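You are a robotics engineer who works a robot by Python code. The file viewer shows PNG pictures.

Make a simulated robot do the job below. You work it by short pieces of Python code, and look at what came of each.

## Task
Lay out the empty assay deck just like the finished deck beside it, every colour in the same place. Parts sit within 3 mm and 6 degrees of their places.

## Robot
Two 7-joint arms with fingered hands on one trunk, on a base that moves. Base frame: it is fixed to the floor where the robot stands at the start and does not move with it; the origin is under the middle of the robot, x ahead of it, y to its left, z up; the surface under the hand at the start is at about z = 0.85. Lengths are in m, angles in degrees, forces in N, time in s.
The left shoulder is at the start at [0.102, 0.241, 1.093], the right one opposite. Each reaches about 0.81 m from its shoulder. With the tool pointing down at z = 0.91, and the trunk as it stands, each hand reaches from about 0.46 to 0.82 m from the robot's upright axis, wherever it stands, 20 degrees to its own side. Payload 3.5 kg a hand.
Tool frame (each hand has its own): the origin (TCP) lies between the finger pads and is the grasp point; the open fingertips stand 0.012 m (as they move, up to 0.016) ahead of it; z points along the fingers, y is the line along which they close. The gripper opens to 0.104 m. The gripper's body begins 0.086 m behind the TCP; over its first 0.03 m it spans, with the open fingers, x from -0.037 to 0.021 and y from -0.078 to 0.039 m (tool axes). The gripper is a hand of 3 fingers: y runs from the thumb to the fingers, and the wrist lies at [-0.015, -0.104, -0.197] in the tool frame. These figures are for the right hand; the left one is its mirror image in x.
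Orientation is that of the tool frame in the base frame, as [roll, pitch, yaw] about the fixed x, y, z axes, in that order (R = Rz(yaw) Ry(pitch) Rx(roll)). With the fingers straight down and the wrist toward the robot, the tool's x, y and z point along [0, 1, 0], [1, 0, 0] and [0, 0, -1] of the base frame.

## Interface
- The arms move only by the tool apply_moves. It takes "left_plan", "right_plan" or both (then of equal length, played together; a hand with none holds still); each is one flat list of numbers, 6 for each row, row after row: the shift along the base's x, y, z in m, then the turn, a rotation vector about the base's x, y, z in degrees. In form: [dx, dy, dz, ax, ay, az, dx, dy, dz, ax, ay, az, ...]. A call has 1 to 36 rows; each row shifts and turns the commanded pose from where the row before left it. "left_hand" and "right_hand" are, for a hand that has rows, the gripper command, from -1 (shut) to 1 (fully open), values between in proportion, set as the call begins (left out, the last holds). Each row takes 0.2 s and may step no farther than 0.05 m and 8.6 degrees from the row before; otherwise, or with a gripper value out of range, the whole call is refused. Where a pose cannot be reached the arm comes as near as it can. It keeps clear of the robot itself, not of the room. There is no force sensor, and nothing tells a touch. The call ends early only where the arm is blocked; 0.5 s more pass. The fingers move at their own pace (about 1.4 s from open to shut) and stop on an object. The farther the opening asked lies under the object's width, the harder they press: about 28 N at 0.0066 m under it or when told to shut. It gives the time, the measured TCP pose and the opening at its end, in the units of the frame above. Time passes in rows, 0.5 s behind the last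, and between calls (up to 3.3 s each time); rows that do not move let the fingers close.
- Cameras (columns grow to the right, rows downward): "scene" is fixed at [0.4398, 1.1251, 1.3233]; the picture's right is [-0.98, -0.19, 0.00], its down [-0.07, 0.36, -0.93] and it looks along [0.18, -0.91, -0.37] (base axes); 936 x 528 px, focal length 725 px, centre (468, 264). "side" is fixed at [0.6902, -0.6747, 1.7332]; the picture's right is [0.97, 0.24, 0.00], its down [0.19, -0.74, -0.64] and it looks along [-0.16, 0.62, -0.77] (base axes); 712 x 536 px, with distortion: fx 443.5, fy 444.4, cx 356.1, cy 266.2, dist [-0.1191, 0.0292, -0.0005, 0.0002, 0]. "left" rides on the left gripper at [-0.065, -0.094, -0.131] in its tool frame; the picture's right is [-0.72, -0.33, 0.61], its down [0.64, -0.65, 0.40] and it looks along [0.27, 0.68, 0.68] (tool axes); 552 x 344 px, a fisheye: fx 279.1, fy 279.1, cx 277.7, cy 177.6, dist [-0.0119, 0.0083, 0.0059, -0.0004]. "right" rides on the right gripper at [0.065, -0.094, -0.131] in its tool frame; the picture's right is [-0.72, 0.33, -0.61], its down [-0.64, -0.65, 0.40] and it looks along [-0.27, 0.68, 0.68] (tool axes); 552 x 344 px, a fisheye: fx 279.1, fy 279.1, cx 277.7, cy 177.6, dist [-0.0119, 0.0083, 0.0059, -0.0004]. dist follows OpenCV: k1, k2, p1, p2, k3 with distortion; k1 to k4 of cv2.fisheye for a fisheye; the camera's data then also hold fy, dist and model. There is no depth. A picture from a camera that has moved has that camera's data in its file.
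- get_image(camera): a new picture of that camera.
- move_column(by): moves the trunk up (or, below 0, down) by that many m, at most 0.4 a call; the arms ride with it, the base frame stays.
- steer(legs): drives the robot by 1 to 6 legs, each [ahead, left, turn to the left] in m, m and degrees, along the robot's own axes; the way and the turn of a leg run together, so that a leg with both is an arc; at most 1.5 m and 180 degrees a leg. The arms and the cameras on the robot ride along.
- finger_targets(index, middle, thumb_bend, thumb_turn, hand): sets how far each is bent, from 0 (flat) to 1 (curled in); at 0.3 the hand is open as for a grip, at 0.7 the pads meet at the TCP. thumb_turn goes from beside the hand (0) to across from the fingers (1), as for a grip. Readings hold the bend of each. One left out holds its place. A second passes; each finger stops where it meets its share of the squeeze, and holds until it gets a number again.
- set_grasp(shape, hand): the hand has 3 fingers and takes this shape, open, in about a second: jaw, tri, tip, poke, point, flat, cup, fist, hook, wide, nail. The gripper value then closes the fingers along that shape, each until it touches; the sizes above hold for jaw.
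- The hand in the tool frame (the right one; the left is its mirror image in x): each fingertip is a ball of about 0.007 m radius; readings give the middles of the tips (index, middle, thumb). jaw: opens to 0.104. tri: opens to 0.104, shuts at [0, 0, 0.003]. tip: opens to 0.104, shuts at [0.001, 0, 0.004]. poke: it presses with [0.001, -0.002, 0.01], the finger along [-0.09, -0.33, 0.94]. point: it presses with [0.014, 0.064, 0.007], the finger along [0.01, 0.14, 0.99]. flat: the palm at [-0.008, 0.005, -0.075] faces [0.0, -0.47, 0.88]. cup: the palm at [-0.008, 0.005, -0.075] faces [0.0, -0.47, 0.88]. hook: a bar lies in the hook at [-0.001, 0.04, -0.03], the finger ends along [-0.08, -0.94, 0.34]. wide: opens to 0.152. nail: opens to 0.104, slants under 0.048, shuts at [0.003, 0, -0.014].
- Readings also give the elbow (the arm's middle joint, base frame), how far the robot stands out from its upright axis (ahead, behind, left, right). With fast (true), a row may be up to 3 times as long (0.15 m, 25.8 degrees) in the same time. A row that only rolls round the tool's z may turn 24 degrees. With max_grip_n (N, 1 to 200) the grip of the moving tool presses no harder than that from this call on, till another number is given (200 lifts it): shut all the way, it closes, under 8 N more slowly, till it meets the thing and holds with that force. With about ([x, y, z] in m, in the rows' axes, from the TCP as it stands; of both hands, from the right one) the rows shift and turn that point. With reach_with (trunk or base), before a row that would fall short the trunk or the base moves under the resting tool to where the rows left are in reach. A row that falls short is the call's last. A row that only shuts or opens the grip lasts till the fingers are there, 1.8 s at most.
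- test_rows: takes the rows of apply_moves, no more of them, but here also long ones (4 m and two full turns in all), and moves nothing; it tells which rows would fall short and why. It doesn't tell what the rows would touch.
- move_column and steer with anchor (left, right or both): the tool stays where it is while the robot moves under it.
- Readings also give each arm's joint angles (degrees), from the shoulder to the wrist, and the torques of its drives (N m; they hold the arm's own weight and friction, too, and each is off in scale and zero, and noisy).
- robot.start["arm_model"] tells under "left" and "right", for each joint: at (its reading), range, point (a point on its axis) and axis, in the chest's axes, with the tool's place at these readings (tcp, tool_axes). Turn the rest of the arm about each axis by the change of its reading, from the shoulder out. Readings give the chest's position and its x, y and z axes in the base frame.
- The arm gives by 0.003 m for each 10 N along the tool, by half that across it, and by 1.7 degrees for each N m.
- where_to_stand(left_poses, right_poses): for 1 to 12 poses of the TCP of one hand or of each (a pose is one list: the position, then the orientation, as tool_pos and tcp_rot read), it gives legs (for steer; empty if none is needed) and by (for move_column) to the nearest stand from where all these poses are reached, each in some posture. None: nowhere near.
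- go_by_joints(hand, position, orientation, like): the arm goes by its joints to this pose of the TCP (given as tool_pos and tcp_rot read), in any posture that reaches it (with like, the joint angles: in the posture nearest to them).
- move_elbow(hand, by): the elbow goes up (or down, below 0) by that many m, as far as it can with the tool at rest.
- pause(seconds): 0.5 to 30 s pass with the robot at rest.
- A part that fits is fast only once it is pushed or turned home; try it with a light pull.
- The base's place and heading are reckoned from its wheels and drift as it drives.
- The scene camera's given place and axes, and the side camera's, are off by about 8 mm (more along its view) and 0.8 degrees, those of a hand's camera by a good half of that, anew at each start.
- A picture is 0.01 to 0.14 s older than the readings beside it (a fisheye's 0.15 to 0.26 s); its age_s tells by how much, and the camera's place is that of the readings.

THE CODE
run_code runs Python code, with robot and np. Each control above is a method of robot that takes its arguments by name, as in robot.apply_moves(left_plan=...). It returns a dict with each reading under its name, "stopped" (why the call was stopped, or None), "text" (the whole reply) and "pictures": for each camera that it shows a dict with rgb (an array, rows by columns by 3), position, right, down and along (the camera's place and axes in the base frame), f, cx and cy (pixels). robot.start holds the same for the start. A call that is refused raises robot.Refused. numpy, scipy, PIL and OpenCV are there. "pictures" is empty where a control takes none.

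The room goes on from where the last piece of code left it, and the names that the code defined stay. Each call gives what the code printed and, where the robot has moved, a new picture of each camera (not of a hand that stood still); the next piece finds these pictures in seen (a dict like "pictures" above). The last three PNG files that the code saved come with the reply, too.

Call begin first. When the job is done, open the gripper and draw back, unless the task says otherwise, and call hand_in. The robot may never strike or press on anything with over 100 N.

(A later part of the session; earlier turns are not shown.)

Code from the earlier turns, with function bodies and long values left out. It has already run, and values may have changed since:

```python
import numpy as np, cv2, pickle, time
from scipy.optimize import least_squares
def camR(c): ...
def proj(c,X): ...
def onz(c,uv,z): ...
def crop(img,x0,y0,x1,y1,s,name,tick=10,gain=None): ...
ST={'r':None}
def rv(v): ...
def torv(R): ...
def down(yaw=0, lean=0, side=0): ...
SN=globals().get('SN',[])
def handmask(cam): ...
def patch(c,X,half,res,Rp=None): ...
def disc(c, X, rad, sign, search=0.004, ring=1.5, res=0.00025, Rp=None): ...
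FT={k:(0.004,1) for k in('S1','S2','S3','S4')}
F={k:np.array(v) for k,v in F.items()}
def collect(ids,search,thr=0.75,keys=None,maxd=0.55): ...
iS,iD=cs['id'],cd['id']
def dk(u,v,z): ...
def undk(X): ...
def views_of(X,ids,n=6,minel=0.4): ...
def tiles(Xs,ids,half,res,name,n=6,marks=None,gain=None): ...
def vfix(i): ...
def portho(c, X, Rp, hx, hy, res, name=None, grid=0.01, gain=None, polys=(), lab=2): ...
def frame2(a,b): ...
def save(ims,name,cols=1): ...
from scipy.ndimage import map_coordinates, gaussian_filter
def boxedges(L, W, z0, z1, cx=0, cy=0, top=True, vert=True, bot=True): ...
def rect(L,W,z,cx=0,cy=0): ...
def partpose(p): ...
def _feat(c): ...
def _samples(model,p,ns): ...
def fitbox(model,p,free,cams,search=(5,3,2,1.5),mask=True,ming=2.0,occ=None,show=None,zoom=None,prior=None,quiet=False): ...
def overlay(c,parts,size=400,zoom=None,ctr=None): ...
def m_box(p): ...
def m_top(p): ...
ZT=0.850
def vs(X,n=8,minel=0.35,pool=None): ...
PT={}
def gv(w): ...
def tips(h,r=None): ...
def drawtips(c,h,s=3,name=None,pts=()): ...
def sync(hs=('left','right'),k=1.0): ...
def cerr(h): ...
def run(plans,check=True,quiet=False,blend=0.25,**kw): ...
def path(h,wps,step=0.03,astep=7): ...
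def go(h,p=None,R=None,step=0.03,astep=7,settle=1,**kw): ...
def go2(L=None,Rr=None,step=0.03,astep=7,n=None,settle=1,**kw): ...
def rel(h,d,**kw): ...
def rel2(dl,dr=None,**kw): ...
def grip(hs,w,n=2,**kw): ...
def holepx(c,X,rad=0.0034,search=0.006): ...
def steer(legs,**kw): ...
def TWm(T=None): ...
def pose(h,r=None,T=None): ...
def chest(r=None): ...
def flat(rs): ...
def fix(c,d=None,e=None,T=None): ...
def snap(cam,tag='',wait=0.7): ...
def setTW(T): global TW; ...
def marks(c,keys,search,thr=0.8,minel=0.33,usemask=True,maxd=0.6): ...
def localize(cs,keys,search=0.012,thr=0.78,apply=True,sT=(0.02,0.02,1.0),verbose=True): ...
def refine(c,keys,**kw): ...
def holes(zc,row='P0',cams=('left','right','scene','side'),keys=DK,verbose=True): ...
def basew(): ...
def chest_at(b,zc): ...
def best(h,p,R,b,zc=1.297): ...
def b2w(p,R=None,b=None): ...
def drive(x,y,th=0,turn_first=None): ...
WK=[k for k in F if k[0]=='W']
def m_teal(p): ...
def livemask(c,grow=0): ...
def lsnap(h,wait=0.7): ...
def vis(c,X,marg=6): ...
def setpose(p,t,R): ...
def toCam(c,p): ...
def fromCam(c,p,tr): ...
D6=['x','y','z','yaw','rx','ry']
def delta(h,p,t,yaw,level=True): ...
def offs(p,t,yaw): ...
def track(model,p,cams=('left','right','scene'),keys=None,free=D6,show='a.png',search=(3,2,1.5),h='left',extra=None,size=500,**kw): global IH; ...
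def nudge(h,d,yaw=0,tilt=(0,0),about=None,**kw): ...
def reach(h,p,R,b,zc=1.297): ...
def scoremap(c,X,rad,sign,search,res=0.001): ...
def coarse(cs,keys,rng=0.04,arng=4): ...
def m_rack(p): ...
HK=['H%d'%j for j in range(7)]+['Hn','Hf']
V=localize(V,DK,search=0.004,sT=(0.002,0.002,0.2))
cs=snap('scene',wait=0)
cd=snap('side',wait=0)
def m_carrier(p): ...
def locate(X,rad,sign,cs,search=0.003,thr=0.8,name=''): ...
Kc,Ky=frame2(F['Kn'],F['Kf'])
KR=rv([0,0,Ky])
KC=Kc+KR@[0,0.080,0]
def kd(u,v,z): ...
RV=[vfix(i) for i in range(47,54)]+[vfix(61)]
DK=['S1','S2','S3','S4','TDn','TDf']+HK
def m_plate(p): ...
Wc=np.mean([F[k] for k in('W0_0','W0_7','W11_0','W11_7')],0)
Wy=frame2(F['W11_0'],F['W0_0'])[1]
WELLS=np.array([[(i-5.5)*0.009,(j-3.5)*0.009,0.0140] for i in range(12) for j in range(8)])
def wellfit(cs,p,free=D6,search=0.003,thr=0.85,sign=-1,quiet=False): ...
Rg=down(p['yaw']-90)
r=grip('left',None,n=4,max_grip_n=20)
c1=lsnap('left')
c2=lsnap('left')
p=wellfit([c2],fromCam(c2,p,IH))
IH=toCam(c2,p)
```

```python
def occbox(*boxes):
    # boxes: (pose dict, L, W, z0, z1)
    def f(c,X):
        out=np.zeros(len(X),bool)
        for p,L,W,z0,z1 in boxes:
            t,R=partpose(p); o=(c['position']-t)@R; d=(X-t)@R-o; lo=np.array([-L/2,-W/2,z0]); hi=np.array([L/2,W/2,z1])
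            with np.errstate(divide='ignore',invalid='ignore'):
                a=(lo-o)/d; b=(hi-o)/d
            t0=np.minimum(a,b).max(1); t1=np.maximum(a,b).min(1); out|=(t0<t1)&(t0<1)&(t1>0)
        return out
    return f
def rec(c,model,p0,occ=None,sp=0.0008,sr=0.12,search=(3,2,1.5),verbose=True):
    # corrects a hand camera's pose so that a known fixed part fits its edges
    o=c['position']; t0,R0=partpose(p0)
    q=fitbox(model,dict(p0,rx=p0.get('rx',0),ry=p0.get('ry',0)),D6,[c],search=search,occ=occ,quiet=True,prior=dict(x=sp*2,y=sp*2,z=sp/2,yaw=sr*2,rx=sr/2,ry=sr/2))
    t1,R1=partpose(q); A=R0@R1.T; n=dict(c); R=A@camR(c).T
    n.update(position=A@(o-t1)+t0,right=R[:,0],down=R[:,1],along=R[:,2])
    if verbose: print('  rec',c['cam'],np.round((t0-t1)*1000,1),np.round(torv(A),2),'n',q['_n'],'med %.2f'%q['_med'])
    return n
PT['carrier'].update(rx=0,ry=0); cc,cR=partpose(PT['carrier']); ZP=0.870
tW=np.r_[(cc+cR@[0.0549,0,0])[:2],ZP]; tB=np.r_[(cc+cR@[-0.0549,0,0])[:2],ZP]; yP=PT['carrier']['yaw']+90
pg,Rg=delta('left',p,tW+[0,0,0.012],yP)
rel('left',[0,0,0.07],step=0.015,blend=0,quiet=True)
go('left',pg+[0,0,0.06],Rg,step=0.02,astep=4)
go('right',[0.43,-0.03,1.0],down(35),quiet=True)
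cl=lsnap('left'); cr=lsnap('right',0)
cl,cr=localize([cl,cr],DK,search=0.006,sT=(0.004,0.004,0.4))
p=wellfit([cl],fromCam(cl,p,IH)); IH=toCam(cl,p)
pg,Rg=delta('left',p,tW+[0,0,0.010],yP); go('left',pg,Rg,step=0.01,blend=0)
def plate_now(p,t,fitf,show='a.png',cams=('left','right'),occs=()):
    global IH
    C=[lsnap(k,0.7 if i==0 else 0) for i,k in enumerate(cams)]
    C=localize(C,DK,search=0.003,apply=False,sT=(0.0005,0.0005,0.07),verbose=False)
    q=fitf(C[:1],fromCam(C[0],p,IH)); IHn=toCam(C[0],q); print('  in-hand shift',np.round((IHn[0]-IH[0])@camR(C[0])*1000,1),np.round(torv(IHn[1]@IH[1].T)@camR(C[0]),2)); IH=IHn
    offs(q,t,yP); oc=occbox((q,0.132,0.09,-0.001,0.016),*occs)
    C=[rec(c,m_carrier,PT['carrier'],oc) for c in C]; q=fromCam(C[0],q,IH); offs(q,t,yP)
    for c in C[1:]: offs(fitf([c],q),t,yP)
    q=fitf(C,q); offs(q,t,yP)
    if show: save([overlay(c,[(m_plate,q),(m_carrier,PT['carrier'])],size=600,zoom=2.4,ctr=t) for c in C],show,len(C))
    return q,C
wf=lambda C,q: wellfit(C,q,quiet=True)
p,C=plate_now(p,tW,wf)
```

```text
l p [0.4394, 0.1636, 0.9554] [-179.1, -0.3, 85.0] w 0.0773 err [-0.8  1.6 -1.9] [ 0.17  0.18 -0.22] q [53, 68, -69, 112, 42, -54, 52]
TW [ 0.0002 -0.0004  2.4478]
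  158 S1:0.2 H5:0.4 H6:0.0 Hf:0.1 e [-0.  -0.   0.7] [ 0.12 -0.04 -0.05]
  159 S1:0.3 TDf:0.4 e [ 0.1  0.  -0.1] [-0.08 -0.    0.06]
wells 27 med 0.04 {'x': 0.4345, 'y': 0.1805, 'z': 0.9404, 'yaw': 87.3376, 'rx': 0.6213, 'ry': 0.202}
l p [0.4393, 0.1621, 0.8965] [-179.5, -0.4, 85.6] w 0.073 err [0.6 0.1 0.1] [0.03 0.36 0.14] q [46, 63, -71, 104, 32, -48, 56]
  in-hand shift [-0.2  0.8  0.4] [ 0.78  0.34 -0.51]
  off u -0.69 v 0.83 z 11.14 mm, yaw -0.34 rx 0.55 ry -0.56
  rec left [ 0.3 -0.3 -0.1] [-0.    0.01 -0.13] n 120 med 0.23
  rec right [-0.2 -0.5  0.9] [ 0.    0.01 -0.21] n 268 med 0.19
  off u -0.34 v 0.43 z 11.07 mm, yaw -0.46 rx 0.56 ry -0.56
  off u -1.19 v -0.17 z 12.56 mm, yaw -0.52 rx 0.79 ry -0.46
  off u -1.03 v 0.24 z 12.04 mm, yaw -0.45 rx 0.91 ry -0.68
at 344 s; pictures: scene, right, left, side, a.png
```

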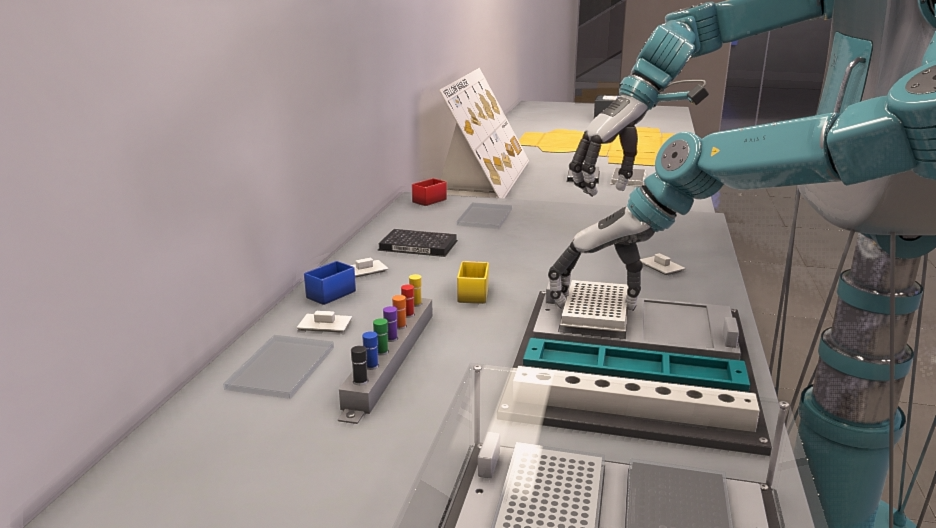

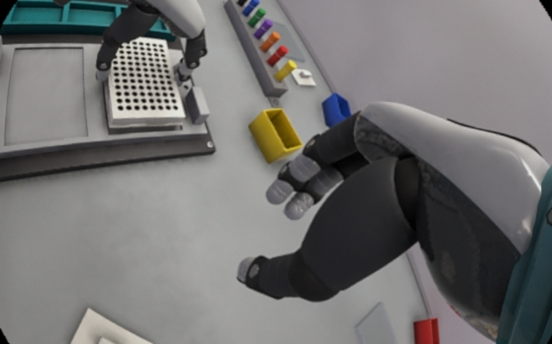

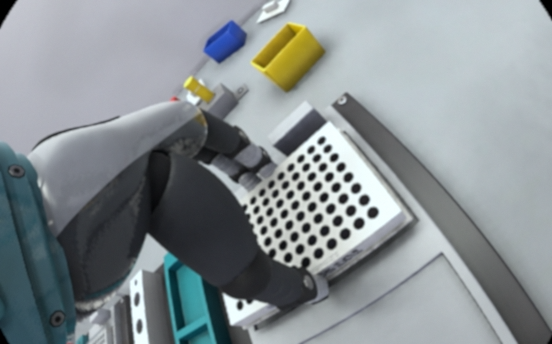

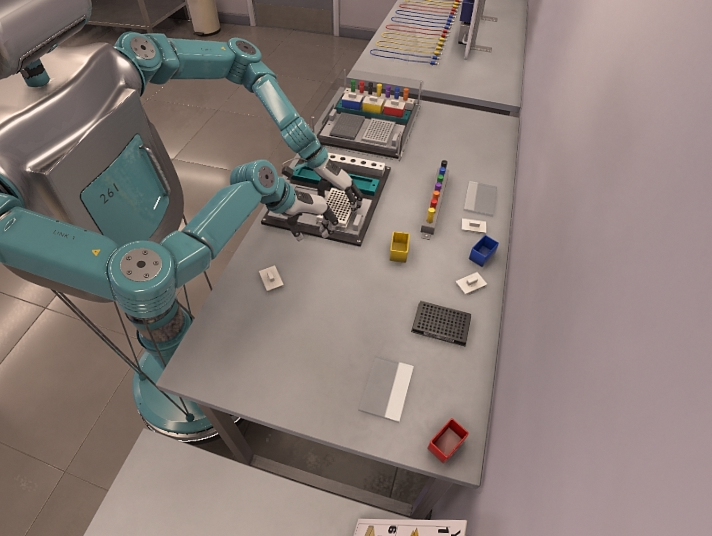

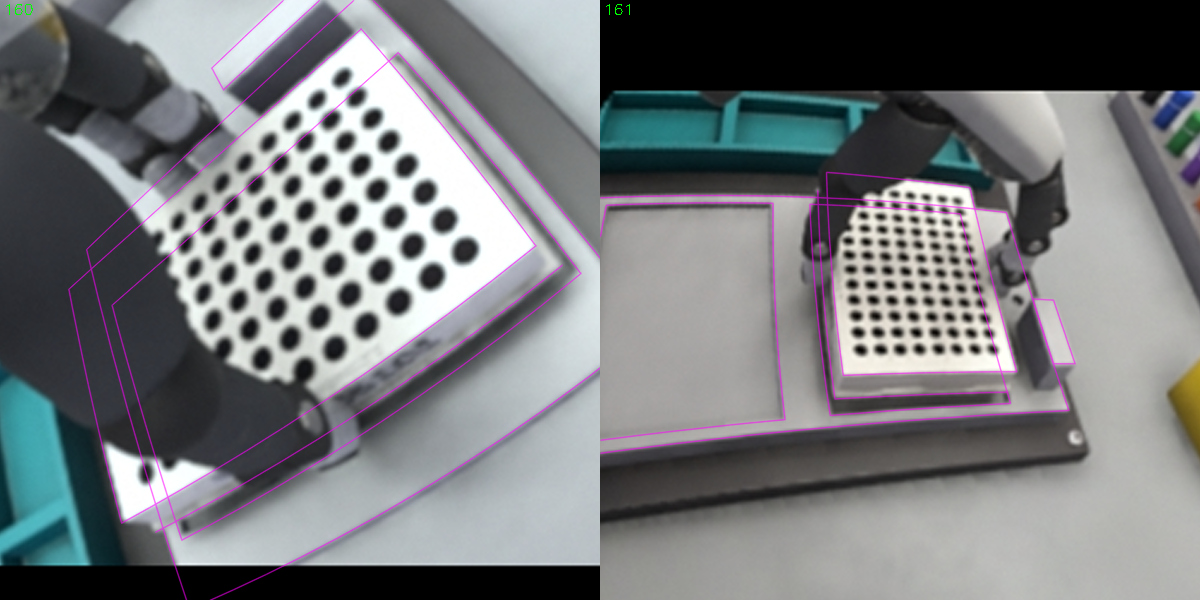

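```python
pg,Rg=delta('left',p,tW+[0,0,0.005],yP); go('left',pg,Rg,step=0.002,astep=0.4,blend=0)
p,C=plate_now(p,tW,wf,show=None); print(ST['r']['left_fingertips'],tips('left'))
```

```text
l p [0.4401, 0.1626, 0.8891] [179.1, 0.4, 86.0] w 0.0729 err [ 0.6  0.8 -0.2] [-0.09 -0.13  0.08] q [45, 63, -70, 104, 30, -46, 58]
  in-hand shift [-0.2 -0.8 -0.1] [-0.68  0.02  0.98]
  off u 1.36 v 0.12 z 4.25 mm, yaw 1.26 rx -0.67 ry 0.90
  rec left [-0.2 -0.5 -0.1] [-0.    0.01 -0.27] n 105 med 0.15
  rec right [-0.2 -0.6  1.1] [ 0.    0.   -0.23] n 260 med 0.18
  off u 1.20 v -0.68 z 4.19 mm, yaw 1.00 rx -0.66 ry 0.90
  off u 0.24 v -1.45 z 5.95 mm, yaw 0.97 rx -0.53 ry 0.98
  off u 0.48 v -0.83 z 5.21 mm, yaw 1.04 rx -0.35 ry 0.68
[[-0.0062, 0.045, 0.0046], [0.011, 0.0465, 0.0038], [-0.0005, -0.0434, 0.0033]] [[0.4777 0.1733 0.8849]
 [0.4797 0.1905 0.8856]
 [0.3895 0.1816 0.8851]]
at 346 s; pictures: scene, left, side
```

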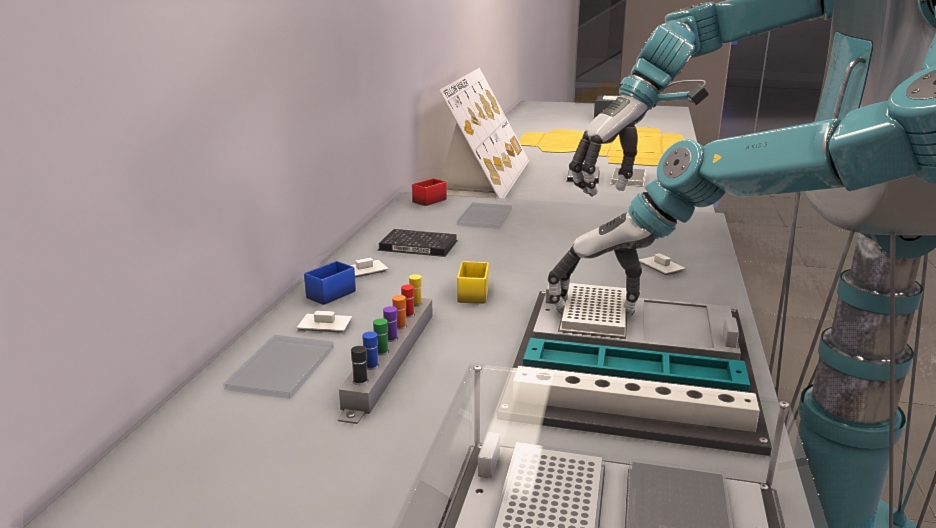

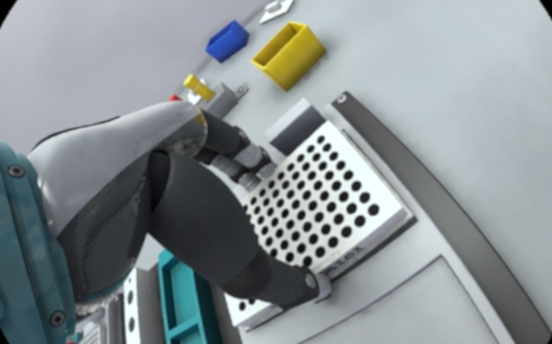

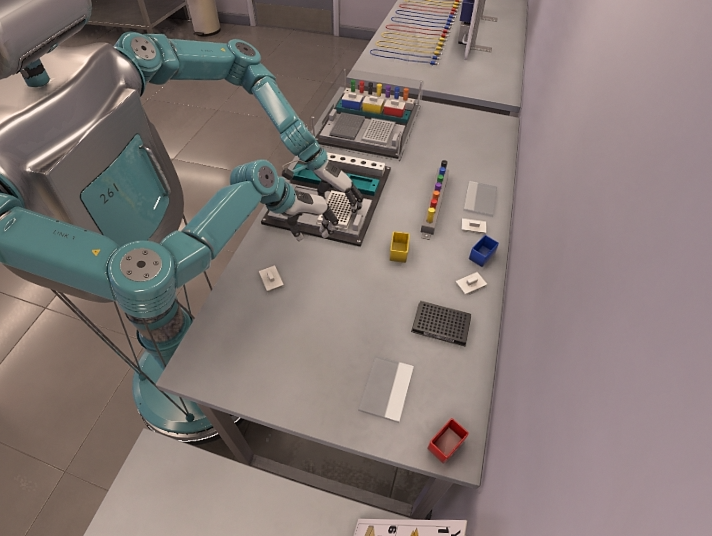

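```python
for i in range(6):
    c=lsnap('left',0.5); q=wellfit([c],fromCam(c,p,IH),quiet=True); n_=toCam(c,q)
    print(np.round((n_[0]-IH[0])@camR(c)*1000,2),np.round(torv(n_[1]@IH[1].T)@camR(c),2),ST['r']['left_grip_width'],ST['r']['left_bend'],ST['r']['left_fingertips'])
```

```text
[-0.02  0.    0.01] [-0.    0.01  0.01] 0.0729 [0.4, 0.4, 0.46, 0.99] [[-0.0062, 0.045, 0.0046], [0.011, 0.0465, 0.0038], [-0.0005, -0.0434, 0.0033]]
[-0.01  0.    0.01] [-0.    0.01  0.  ] 0.0729 [0.4, 0.4, 0.46, 0.99] [[-0.0062, 0.045, 0.0046], [0.011, 0.0465, 0.0038], [-0.0005, -0.0434, 0.0033]]
[-0.01  0.    0.  ] [-0.    0.01  0.  ] 0.0729 [0.4, 0.4, 0.46, 0.99] [[-0.0062, 0.045, 0.0046], [0.011, 0.0465, 0.0038], [-0.0005, -0.0434, 0.0033]]
[0.03 0.41 0.01] [ 0.07  0.02 -0.51] 0.0729 [0.4, 0.4, 0.46, 0.99] [[-0.0062, 0.045, 0.0046], [0.011, 0.0465, 0.0038], [0.001, -0.0444, 0.0032]]
[ 0.08  0.52 -0.01] [ 0.1   0.01 -0.63] 0.0729 [0.4, 0.4, 0.46, 0.99] [[-0.0062, 0.045, 0.0046], [0.011, 0.0465, 0.0038], [0.001, -0.0444, 0.0032]]
[ 0.08  0.52 -0.01] [ 0.1   0.01 -0.63] 0.0729 [0.4, 0.4, 0.46, 0.99] [[-0.0062, 0.045, 0.0046], [0.011, 0.0465, 0.0038], [-0.0006, -0.0443, 0.0033]]
at 349 s; pictures: scene, side
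```

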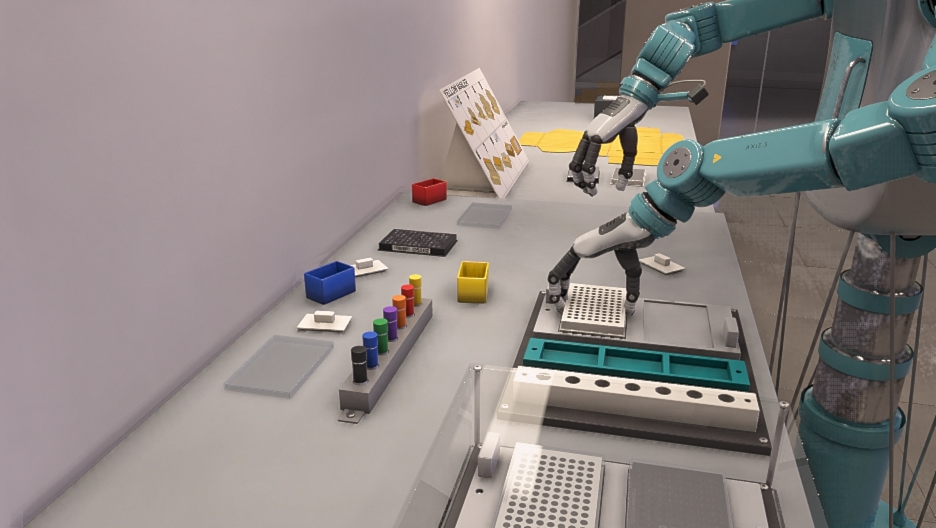

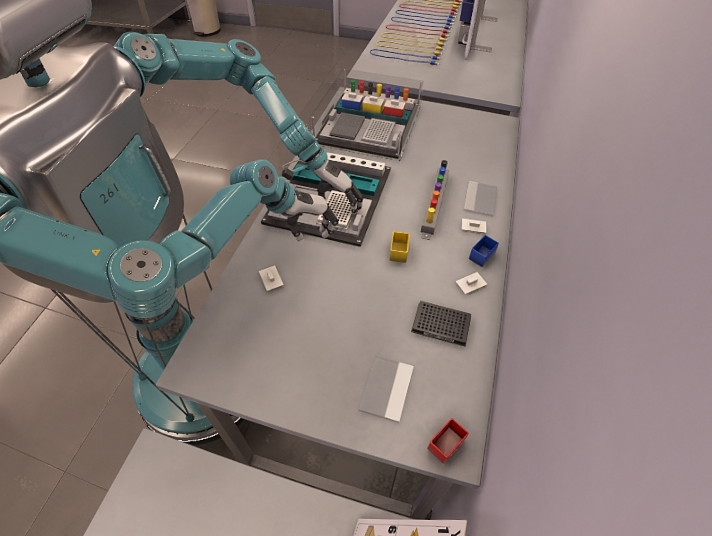

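```python
p,C=plate_now(p,tW,wf,show=None)
pg,Rg=delta('left',p,tW+[0,0,0.004],yP); go('left',pg,Rg,step=0.002,astep=0.5,blend=0,settle=0,quiet=True)
nudge('left',[0,0,-0.0048],step=0.0016)
p,C=plate_now(p,tW,wf)
```

```text
in-hand shift [0.  0.4 0. ] [ 0.02  0.02 -0.48]
  off u 1.44 v 0.48 z 4.34 mm, yaw 0.79 rx -0.65 ry 0.89
  rec left [-0.3 -0.5  0.4] [-0.   -0.   -0.25] n 107 med 0.15
  rec right [-0.2 -0.7  1.1] [ 0.    0.   -0.23] n 269 med 0.20
  off u 1.20 v -0.30 z 4.73 mm, yaw 0.54 rx -0.66 ry 0.89
  off u 0.36 v -1.06 z 5.97 mm, yaw 0.52 rx -0.44 ry 0.90
  off u 0.71 v -0.43 z 5.27 mm, yaw 0.58 rx -0.41 ry 0.82
l p [0.4387, 0.1627, 0.8864] [179.2, -0.5, 85.5] w 0.0728 err [-0.2  0.5  3.1] [-0.02 -0.44  0.16] q [44, 62, -71, 103, 29, -46, 57]
  in-hand shift [-0.3 -0.4  0.1] [ 0.61 -0.14  0.95]
  off u 1.33 v 0.39 z 1.11 mm, yaw 1.22 rx -0.72 ry -0.47
  rec left [-0.3 -0.4  0. ] [-0.    0.   -0.28] n 104 med 0.16
  rec right [-0.1 -0.6  1.1] [ 0.    0.   -0.25] n 239 med 0.19
  off u 1.03 v -0.26 z 1.11 mm, yaw 0.93 rx -0.72 ry -0.47
  off u 0.38 v -0.71 z 2.07 mm, yaw 0.86 rx -0.69 ry -0.55
  off u 0.56 v -0.39 z 1.68 mm, yaw 0.95 rx -0.54 ry -0.56
at 353 s; pictures: scene, left, side, a.png
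```

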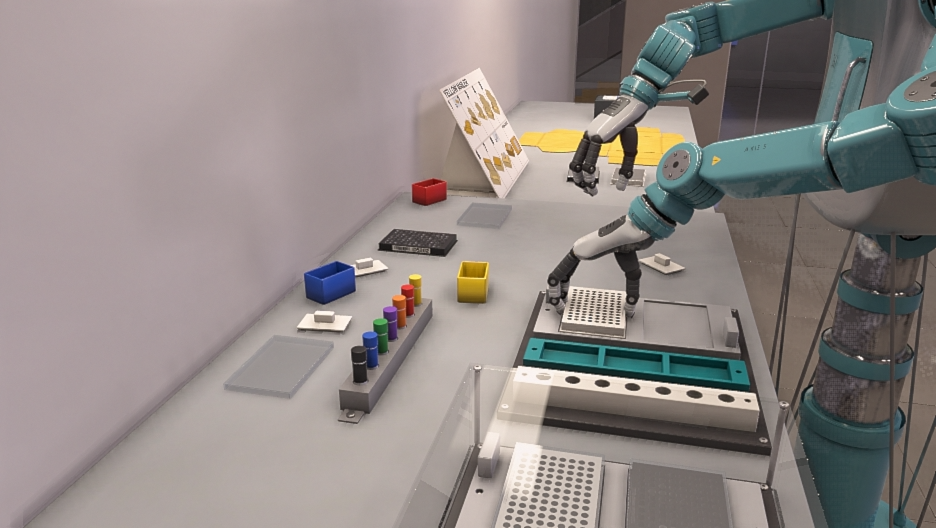

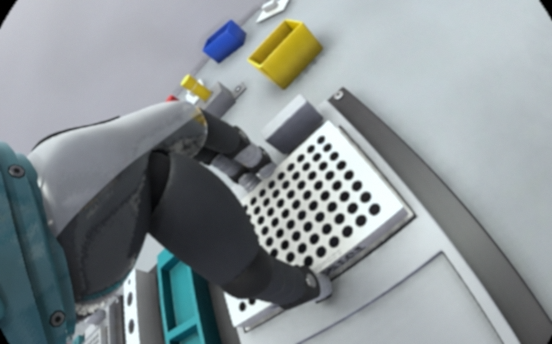

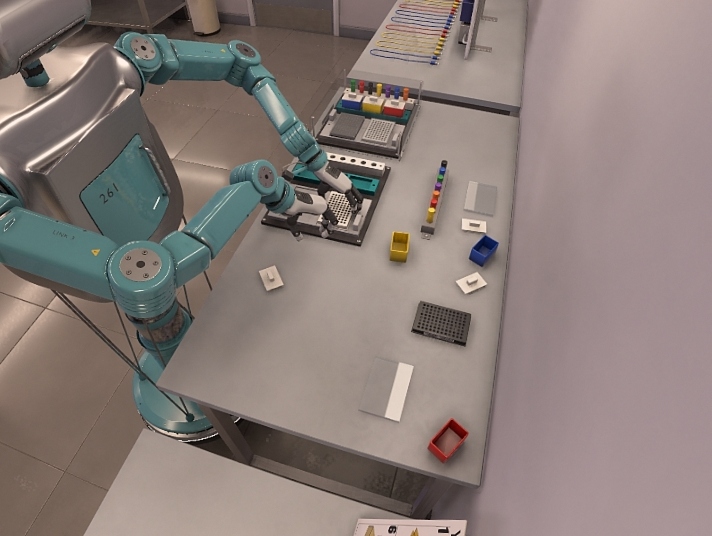

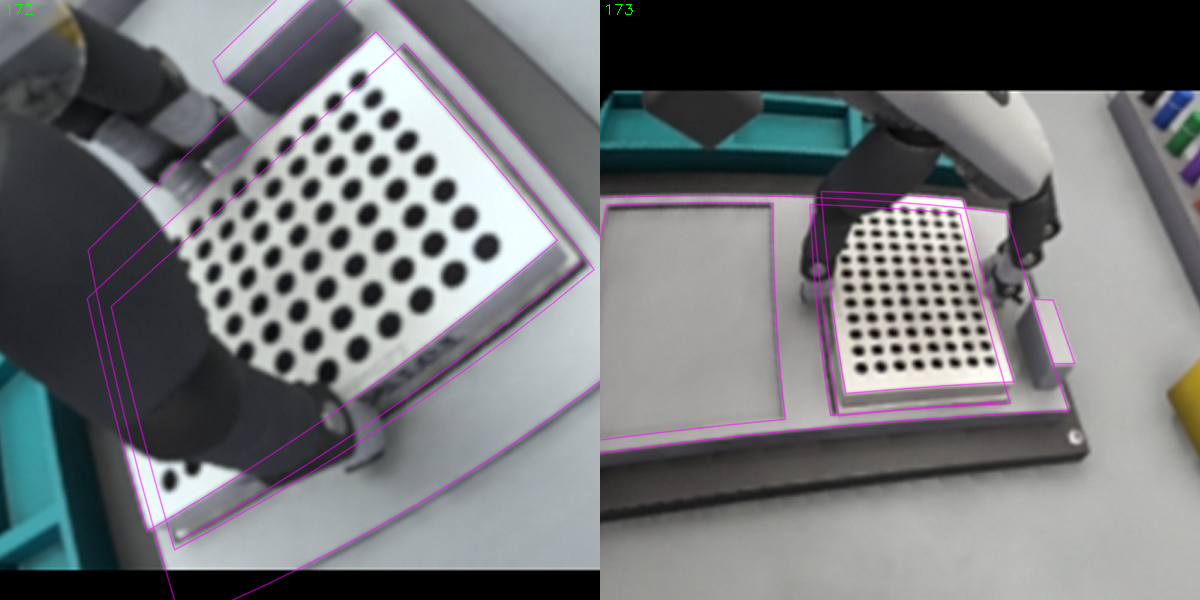

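```python
nudge('left',[-0.0004,0.0002,0.0018],-0.6,astep=0.3)
p,C=plate_now(p,tW,wf,show=None)
grip('left',0.094,n=4)
rel('left',[0,0,0.015],step=0.005,quiet=True); rel('left',[0,0,0.06],step=0.02,quiet=True)
def plate_static(p,t,fitf,show='a.png',cams=('left','right'),occs=()):
    C=[lsnap(k,0.7 if i==0 else 0) for i,k in enumerate(cams)]
    C=localize(C,DK,search=0.003,apply=False,sT=(0.0005,0.0005,0.07),verbose=False)
    oc=occbox((p,0.132,0.09,-0.001,0.016),*occs); C=[rec(c,m_carrier,PT['carrier'],oc) for c in C]
    for c in C: offs(fitf([c],p),t,yP)
    q=fitf(C,p); offs(q,t,yP)
    if show: save([overlay(c,[(m_plate,q),(m_carrier,PT['carrier'])],size=600,zoom=2.8,ctr=t) for c in C],show,len(C))
    return q,C
p,C=plate_static(p,tW,wf)
q=wellfit([vfix(i) for i in(47,49,50,51)],dict(p,**dict(zip('xyz',kd(0.055,-0.08,0.870))),yaw=Ky+90,rx=0,ry=0),thr=0.7); print(((partpose(q)[0]-KC)@KR)*1000)
```

```text
l p [0.439, 0.1629, 0.8857] [179.4, -0.3, 85.1] w 0.073 err [0.5 0.6 0.6] [-0.22 -0.23  0.36] q [45, 63, -71, 103, 30, -45, 57]
  in-hand shift [ 0.3  0.4 -0.1] [-0.44  0.08 -0.73]
  off u 0.02 v 0.86 z 0.89 mm, yaw -0.14 rx -0.42 ry -0.11
  rec left [ 0.6 -0.2 -0. ] [-0.    0.   -0.15] n 112 med 0.12
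  rec right [-0.2 -0.6  1.1] [ 0.    0.01 -0.18] n 215 med 0.17
  off u 0.62 v 0.55 z 0.87 mm, yaw -0.29 rx -0.42 ry -0.11
  off u -0.33 v -0.13 z 2.71 mm, yaw -0.25 rx -0.39 ry 0.03
  off u -0.17 v 0.42 z 2.02 mm, yaw -0.21 rx -0.08 ry -0.41
l p [0.4386, 0.1629, 0.8857] [179.7, -0.2, 84.9] w 0.0935 err [0.1 0.5 0.6] [-0.3   0.07  0.17] q [45, 62, -71, 103, 30, -45, 56]
  rec left [ 0.2  0.4 -0.3] [-0.01  0.01 -0.17] n 137 med 0.12
  rec right [-0.3 -0.6  1. ] [ 0.01  0.26 -0.  ] n 218 med 0.14
  off u 0.79 v 0.48 z -1.06 mm, yaw -0.28 rx -0.15 ry -0.04
  off u 0.32 v -0.01 z -0.08 mm, yaw -0.12 rx 0.28 ry 0.00
  off u 0.49 v 0.37 z -0.53 mm, yaw -0.21 rx 0.16 ry -0.06
wells 175 med 0.09 {'x': 0.4604, 'y': 0.579, 'z': 0.8695, 'yaw': 87.4738, 'rx': -0.0606, 'ry': 0.0531}
[ 55.0462 -79.8618  -4.009 ]
at 360 s; pictures: scene, left, side, a.png
```

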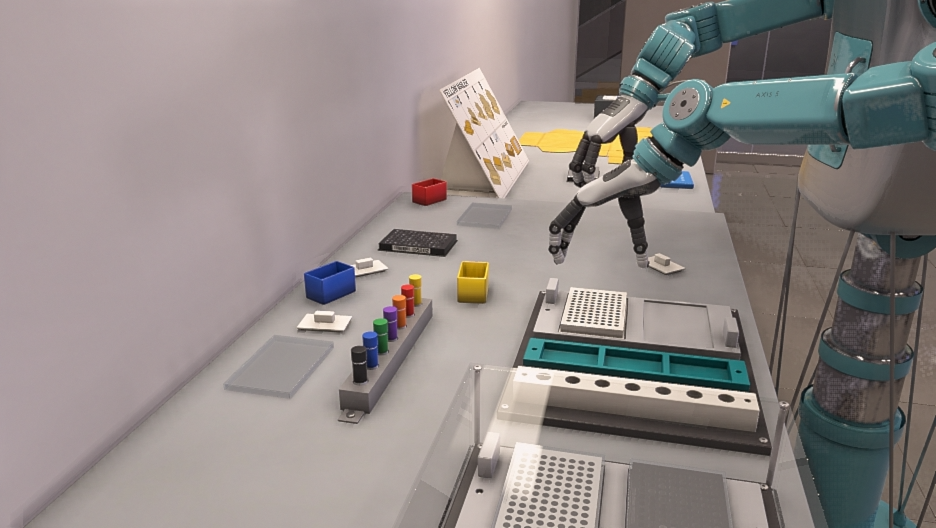

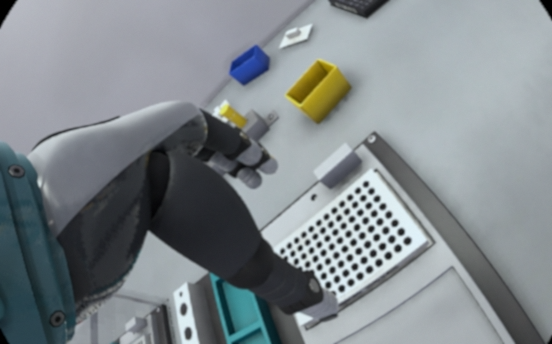

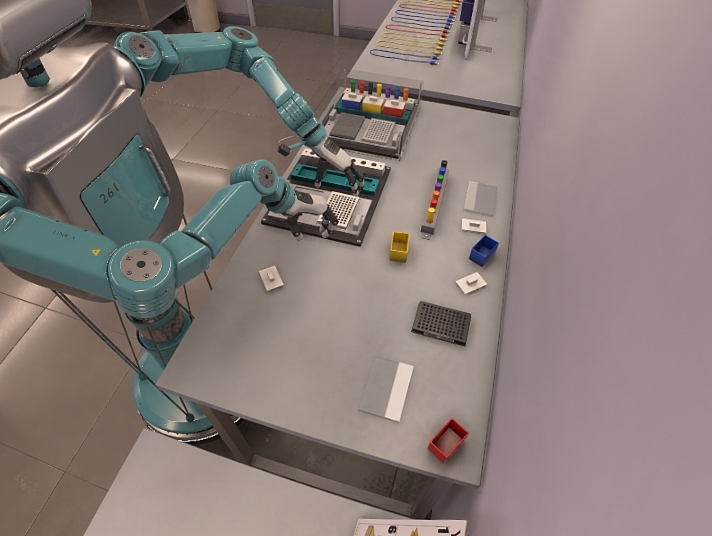

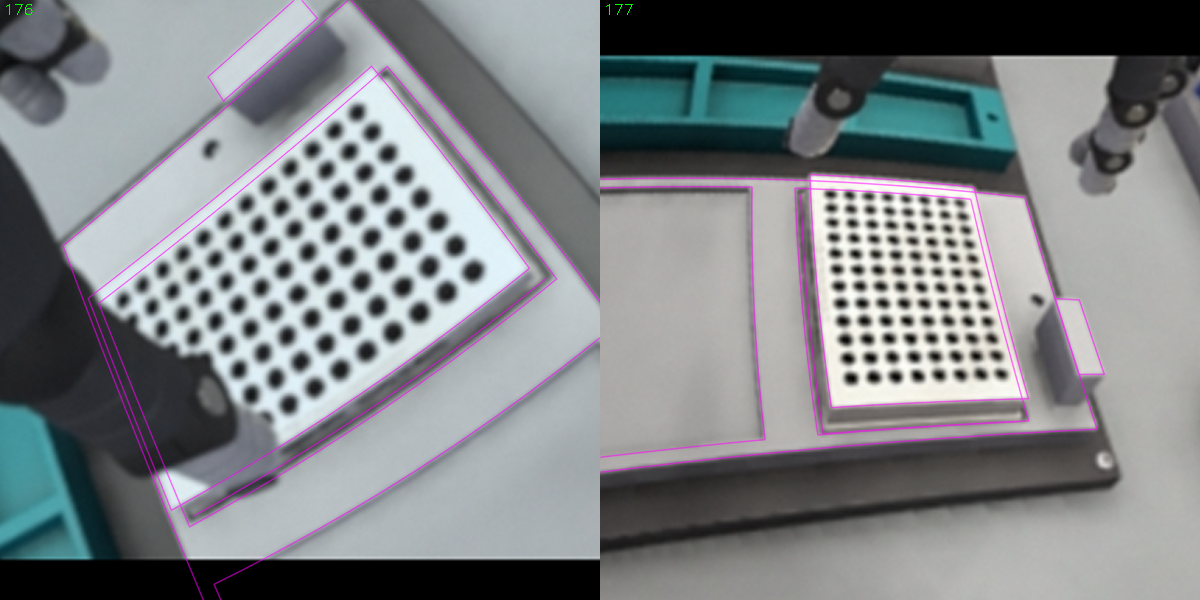

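```python
ZP=0.8695; tW[2]=tB[2]=ZP; PT['white']=p
n0=len(SN)
go('left',[0.58,0.14,0.99],down(0,-10),quiet=True); lsnap('left')
go('right',[0.36,-0.10,0.95],down(20,-10),quiet=True); lsnap('right')
go('right',[0.38,-0.13,0.90],down(20,0),quiet=True); lsnap('right')
go('right',[0.45,-0.25,0.95],down(0,0),quiet=True)
go('right',[0.60,-0.36,0.93],down(0,0),quiet=True); lsnap('right')
go('right',[0.58,-0.33,0.90],down(-10,20),quiet=True); lsnap('right')
V2=[fix(SN[i]) for i in range(n0,len(SN))]
crop(V2[1],60,60,300,300,3,'a.png',tick=20); crop(V2[2],60,20,300,260,3,'b.png',tick=20)
save([crop(V2[k],60,40,330,260,3,None,tick=20,gain=(90,200)) for k in(3,4)],'c.png',2)
```

```text
at 373 s; pictures: scene, right, left, side, a.png, b.png, c.png
```

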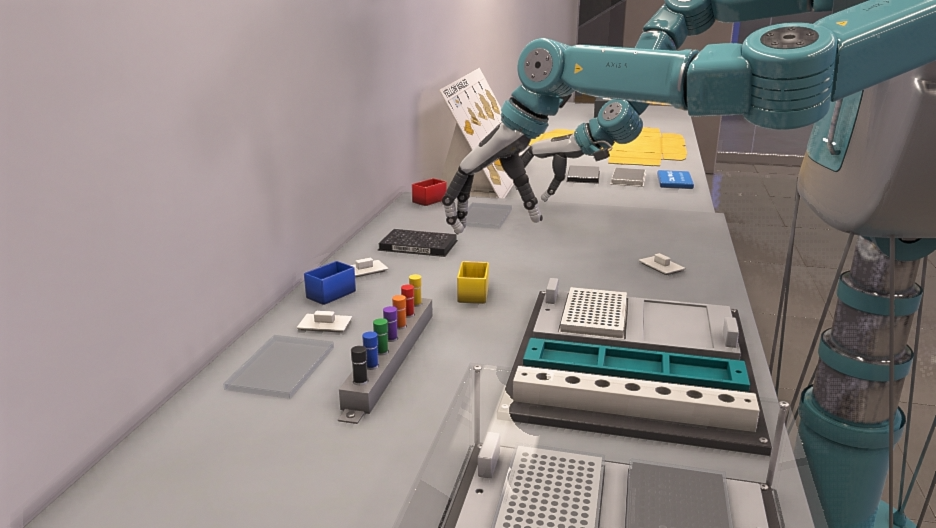

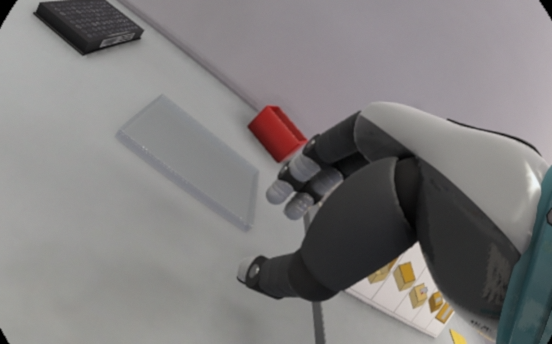

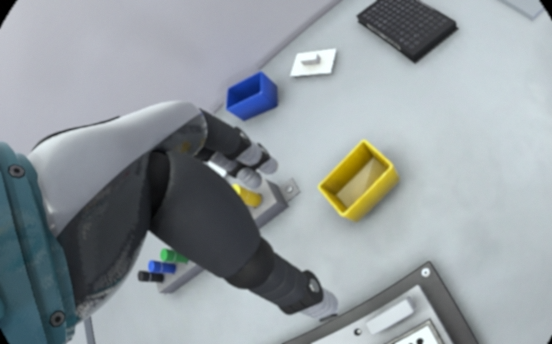

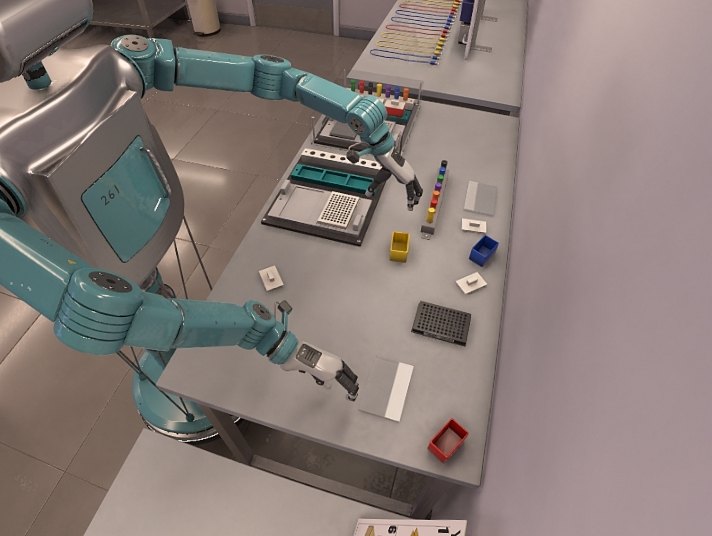

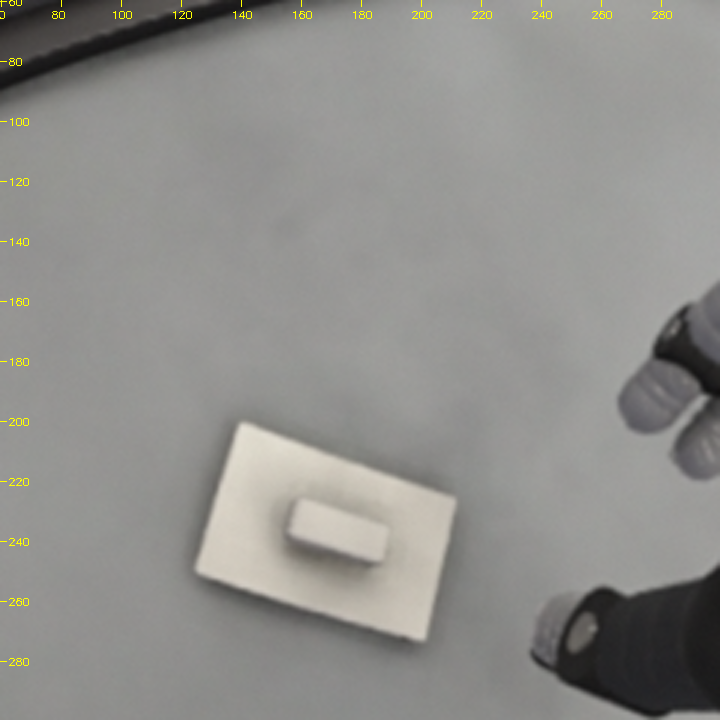

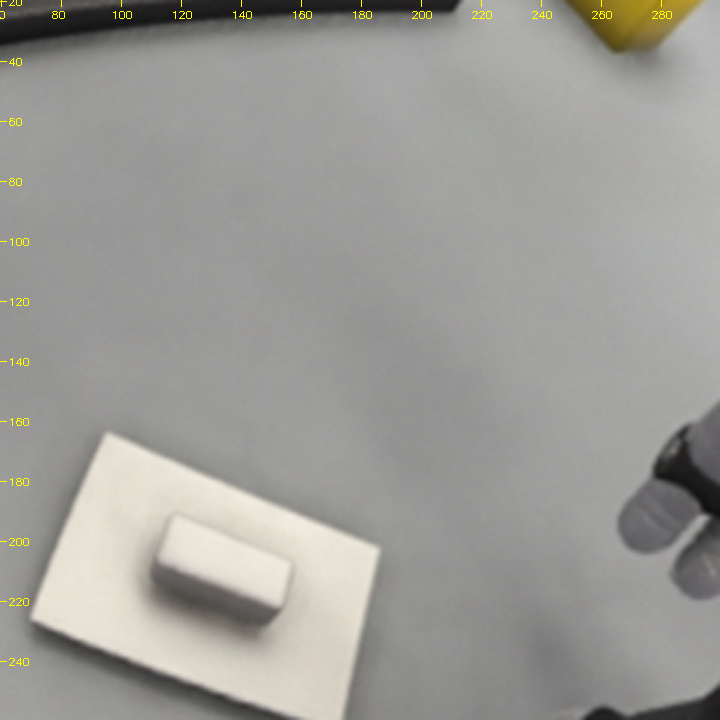

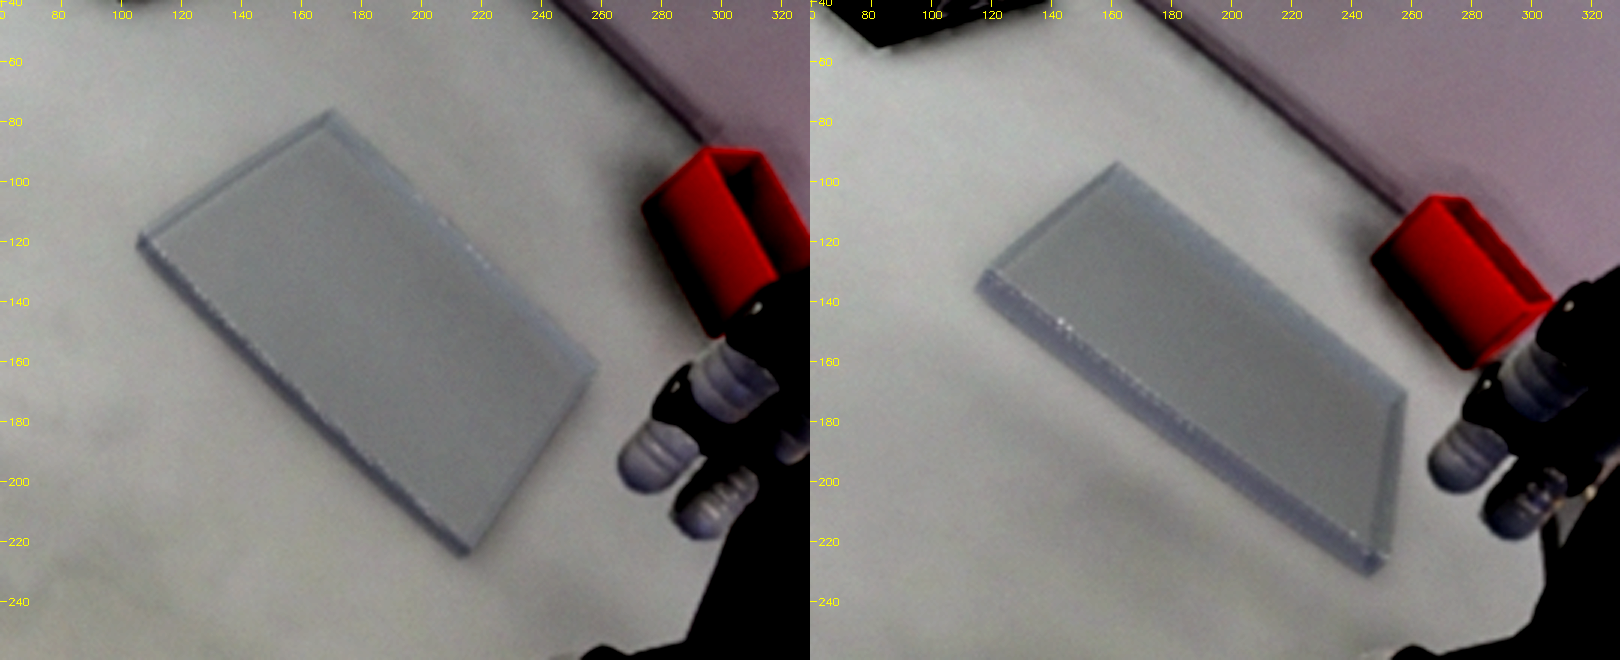

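```python
def silhouette_model(L='L',W='W'):
    pass
def chroma(c,kind):
    n=dict(c); n.pop('raw',None); a=c['rgb'].astype(np.float32); r,g,b=a[...,0],a[...,1],a[...,2]; s=a.sum(2)+30
    f={'yellow':((r+g)/2-b)/s,'red':(r-(g+b)/2)/s,'blue':(b-(r+g)/2)/s}[kind]*300
    n['_f']=gaussian_filter(np.repeat(f[...,None],3,2),(0.5,0.5,0)); return n
def m_trough(p):
    return boxedges(p['L'],p['W'],0,p['H'])+rect(p['L']-2*p['t'],p['W']-2*p['t'],p['H'])
def m_tlid(p):
    return rect(p['L'],p['W'],p['H'])+boxedges(p['kl'],p['kw'],p['H'],p['H']+p['kh'],bot=False)
print(onz(V2[3],np.array([(107,118),(170,77),(259,161),(215,222)],float),0.857))
PT['clearA']=fitbox(m_box,dict(x=0.667,y=-0.286,z=ZT,yaw=87,L=0.128,W=0.086,H=0.007),['x','y','yaw','L','W','H'],[V2[3],V2[4],vfix(33),vfix(34),vfix(35),vfix(46),vfix(iD),vfix(iS)],search=(6,3,2,1.5),ming=0.8,show='a.png')
X=onz(V2[1],np.array([(139.5,200),(211,225.5),(201,273),(125,250)],float),0.855); print(X)
m=X.mean(0); yw=frame2(X[0],X[1])[1]
PT['lid1']=fitbox(m_tlid,dict(x=m[0],y=m[1],z=ZT,yaw=yw,L=0.068,W=0.043,H=0.005,kl=0.026,kw=0.01,kh=0.011),['x','y','yaw','L','W','H','kl','kw','kh'],[V2[1],V2[2]]+vs(m,5)+[vfix(iS)],search=(4,3,2,1.5),show='b.png')
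PT['yellow']=fitbox(m_trough,dict(x=0.619,y=0.094,z=ZT,yaw=-84,L=0.068,W=0.043,H=0.044,t=0.002),['x','y','yaw','L','W','H','t'],[V2[0],V[-1]]+vs([0.62,0.094,0.87],6),search=(4,2,1.5),show='c.png')
```

```text
[[ 0.6318 -0.2205  0.857 ]
 [ 0.7182 -0.2249  0.857 ]
 [ 0.7132 -0.353   0.857 ]
 [ 0.6245 -0.3473  0.857 ]]
{'x': 0.6672, 'y': -0.2872, 'z': 0.85, 'yaw': 86.89, 'L': 0.1302, 'W': 0.0869, 'H': 0.0102, '_n': 1154, '_med': 0.3432}
[[ 0.3245 -0.0344  0.855 ]
 [ 0.3676 -0.086   0.855 ]
 [ 0.3346 -0.1144  0.855 ]
 [ 0.2914 -0.0625  0.855 ]]
{'x': 0.3279, 'y': -0.0753, 'z': 0.85, 'yaw': -50.39, 'L': 0.0677, 'W': 0.0439, 'H': 0.0062, 'kl': 0.0264, 'kw': 0.0111, 'kh': 0.0132, '_n': 748, '_med': 0.226}
{'x': 0.6216, 'y': 0.095, 'z': 0.85, 'yaw': -83.83, 'L': 0.0651, 'W': 0.042, 'H': 0.0398, 't': 0.0016, '_n': 1376, '_med': 0.5286}
at 373 s; pictures: a.png, b.png, c.png
```

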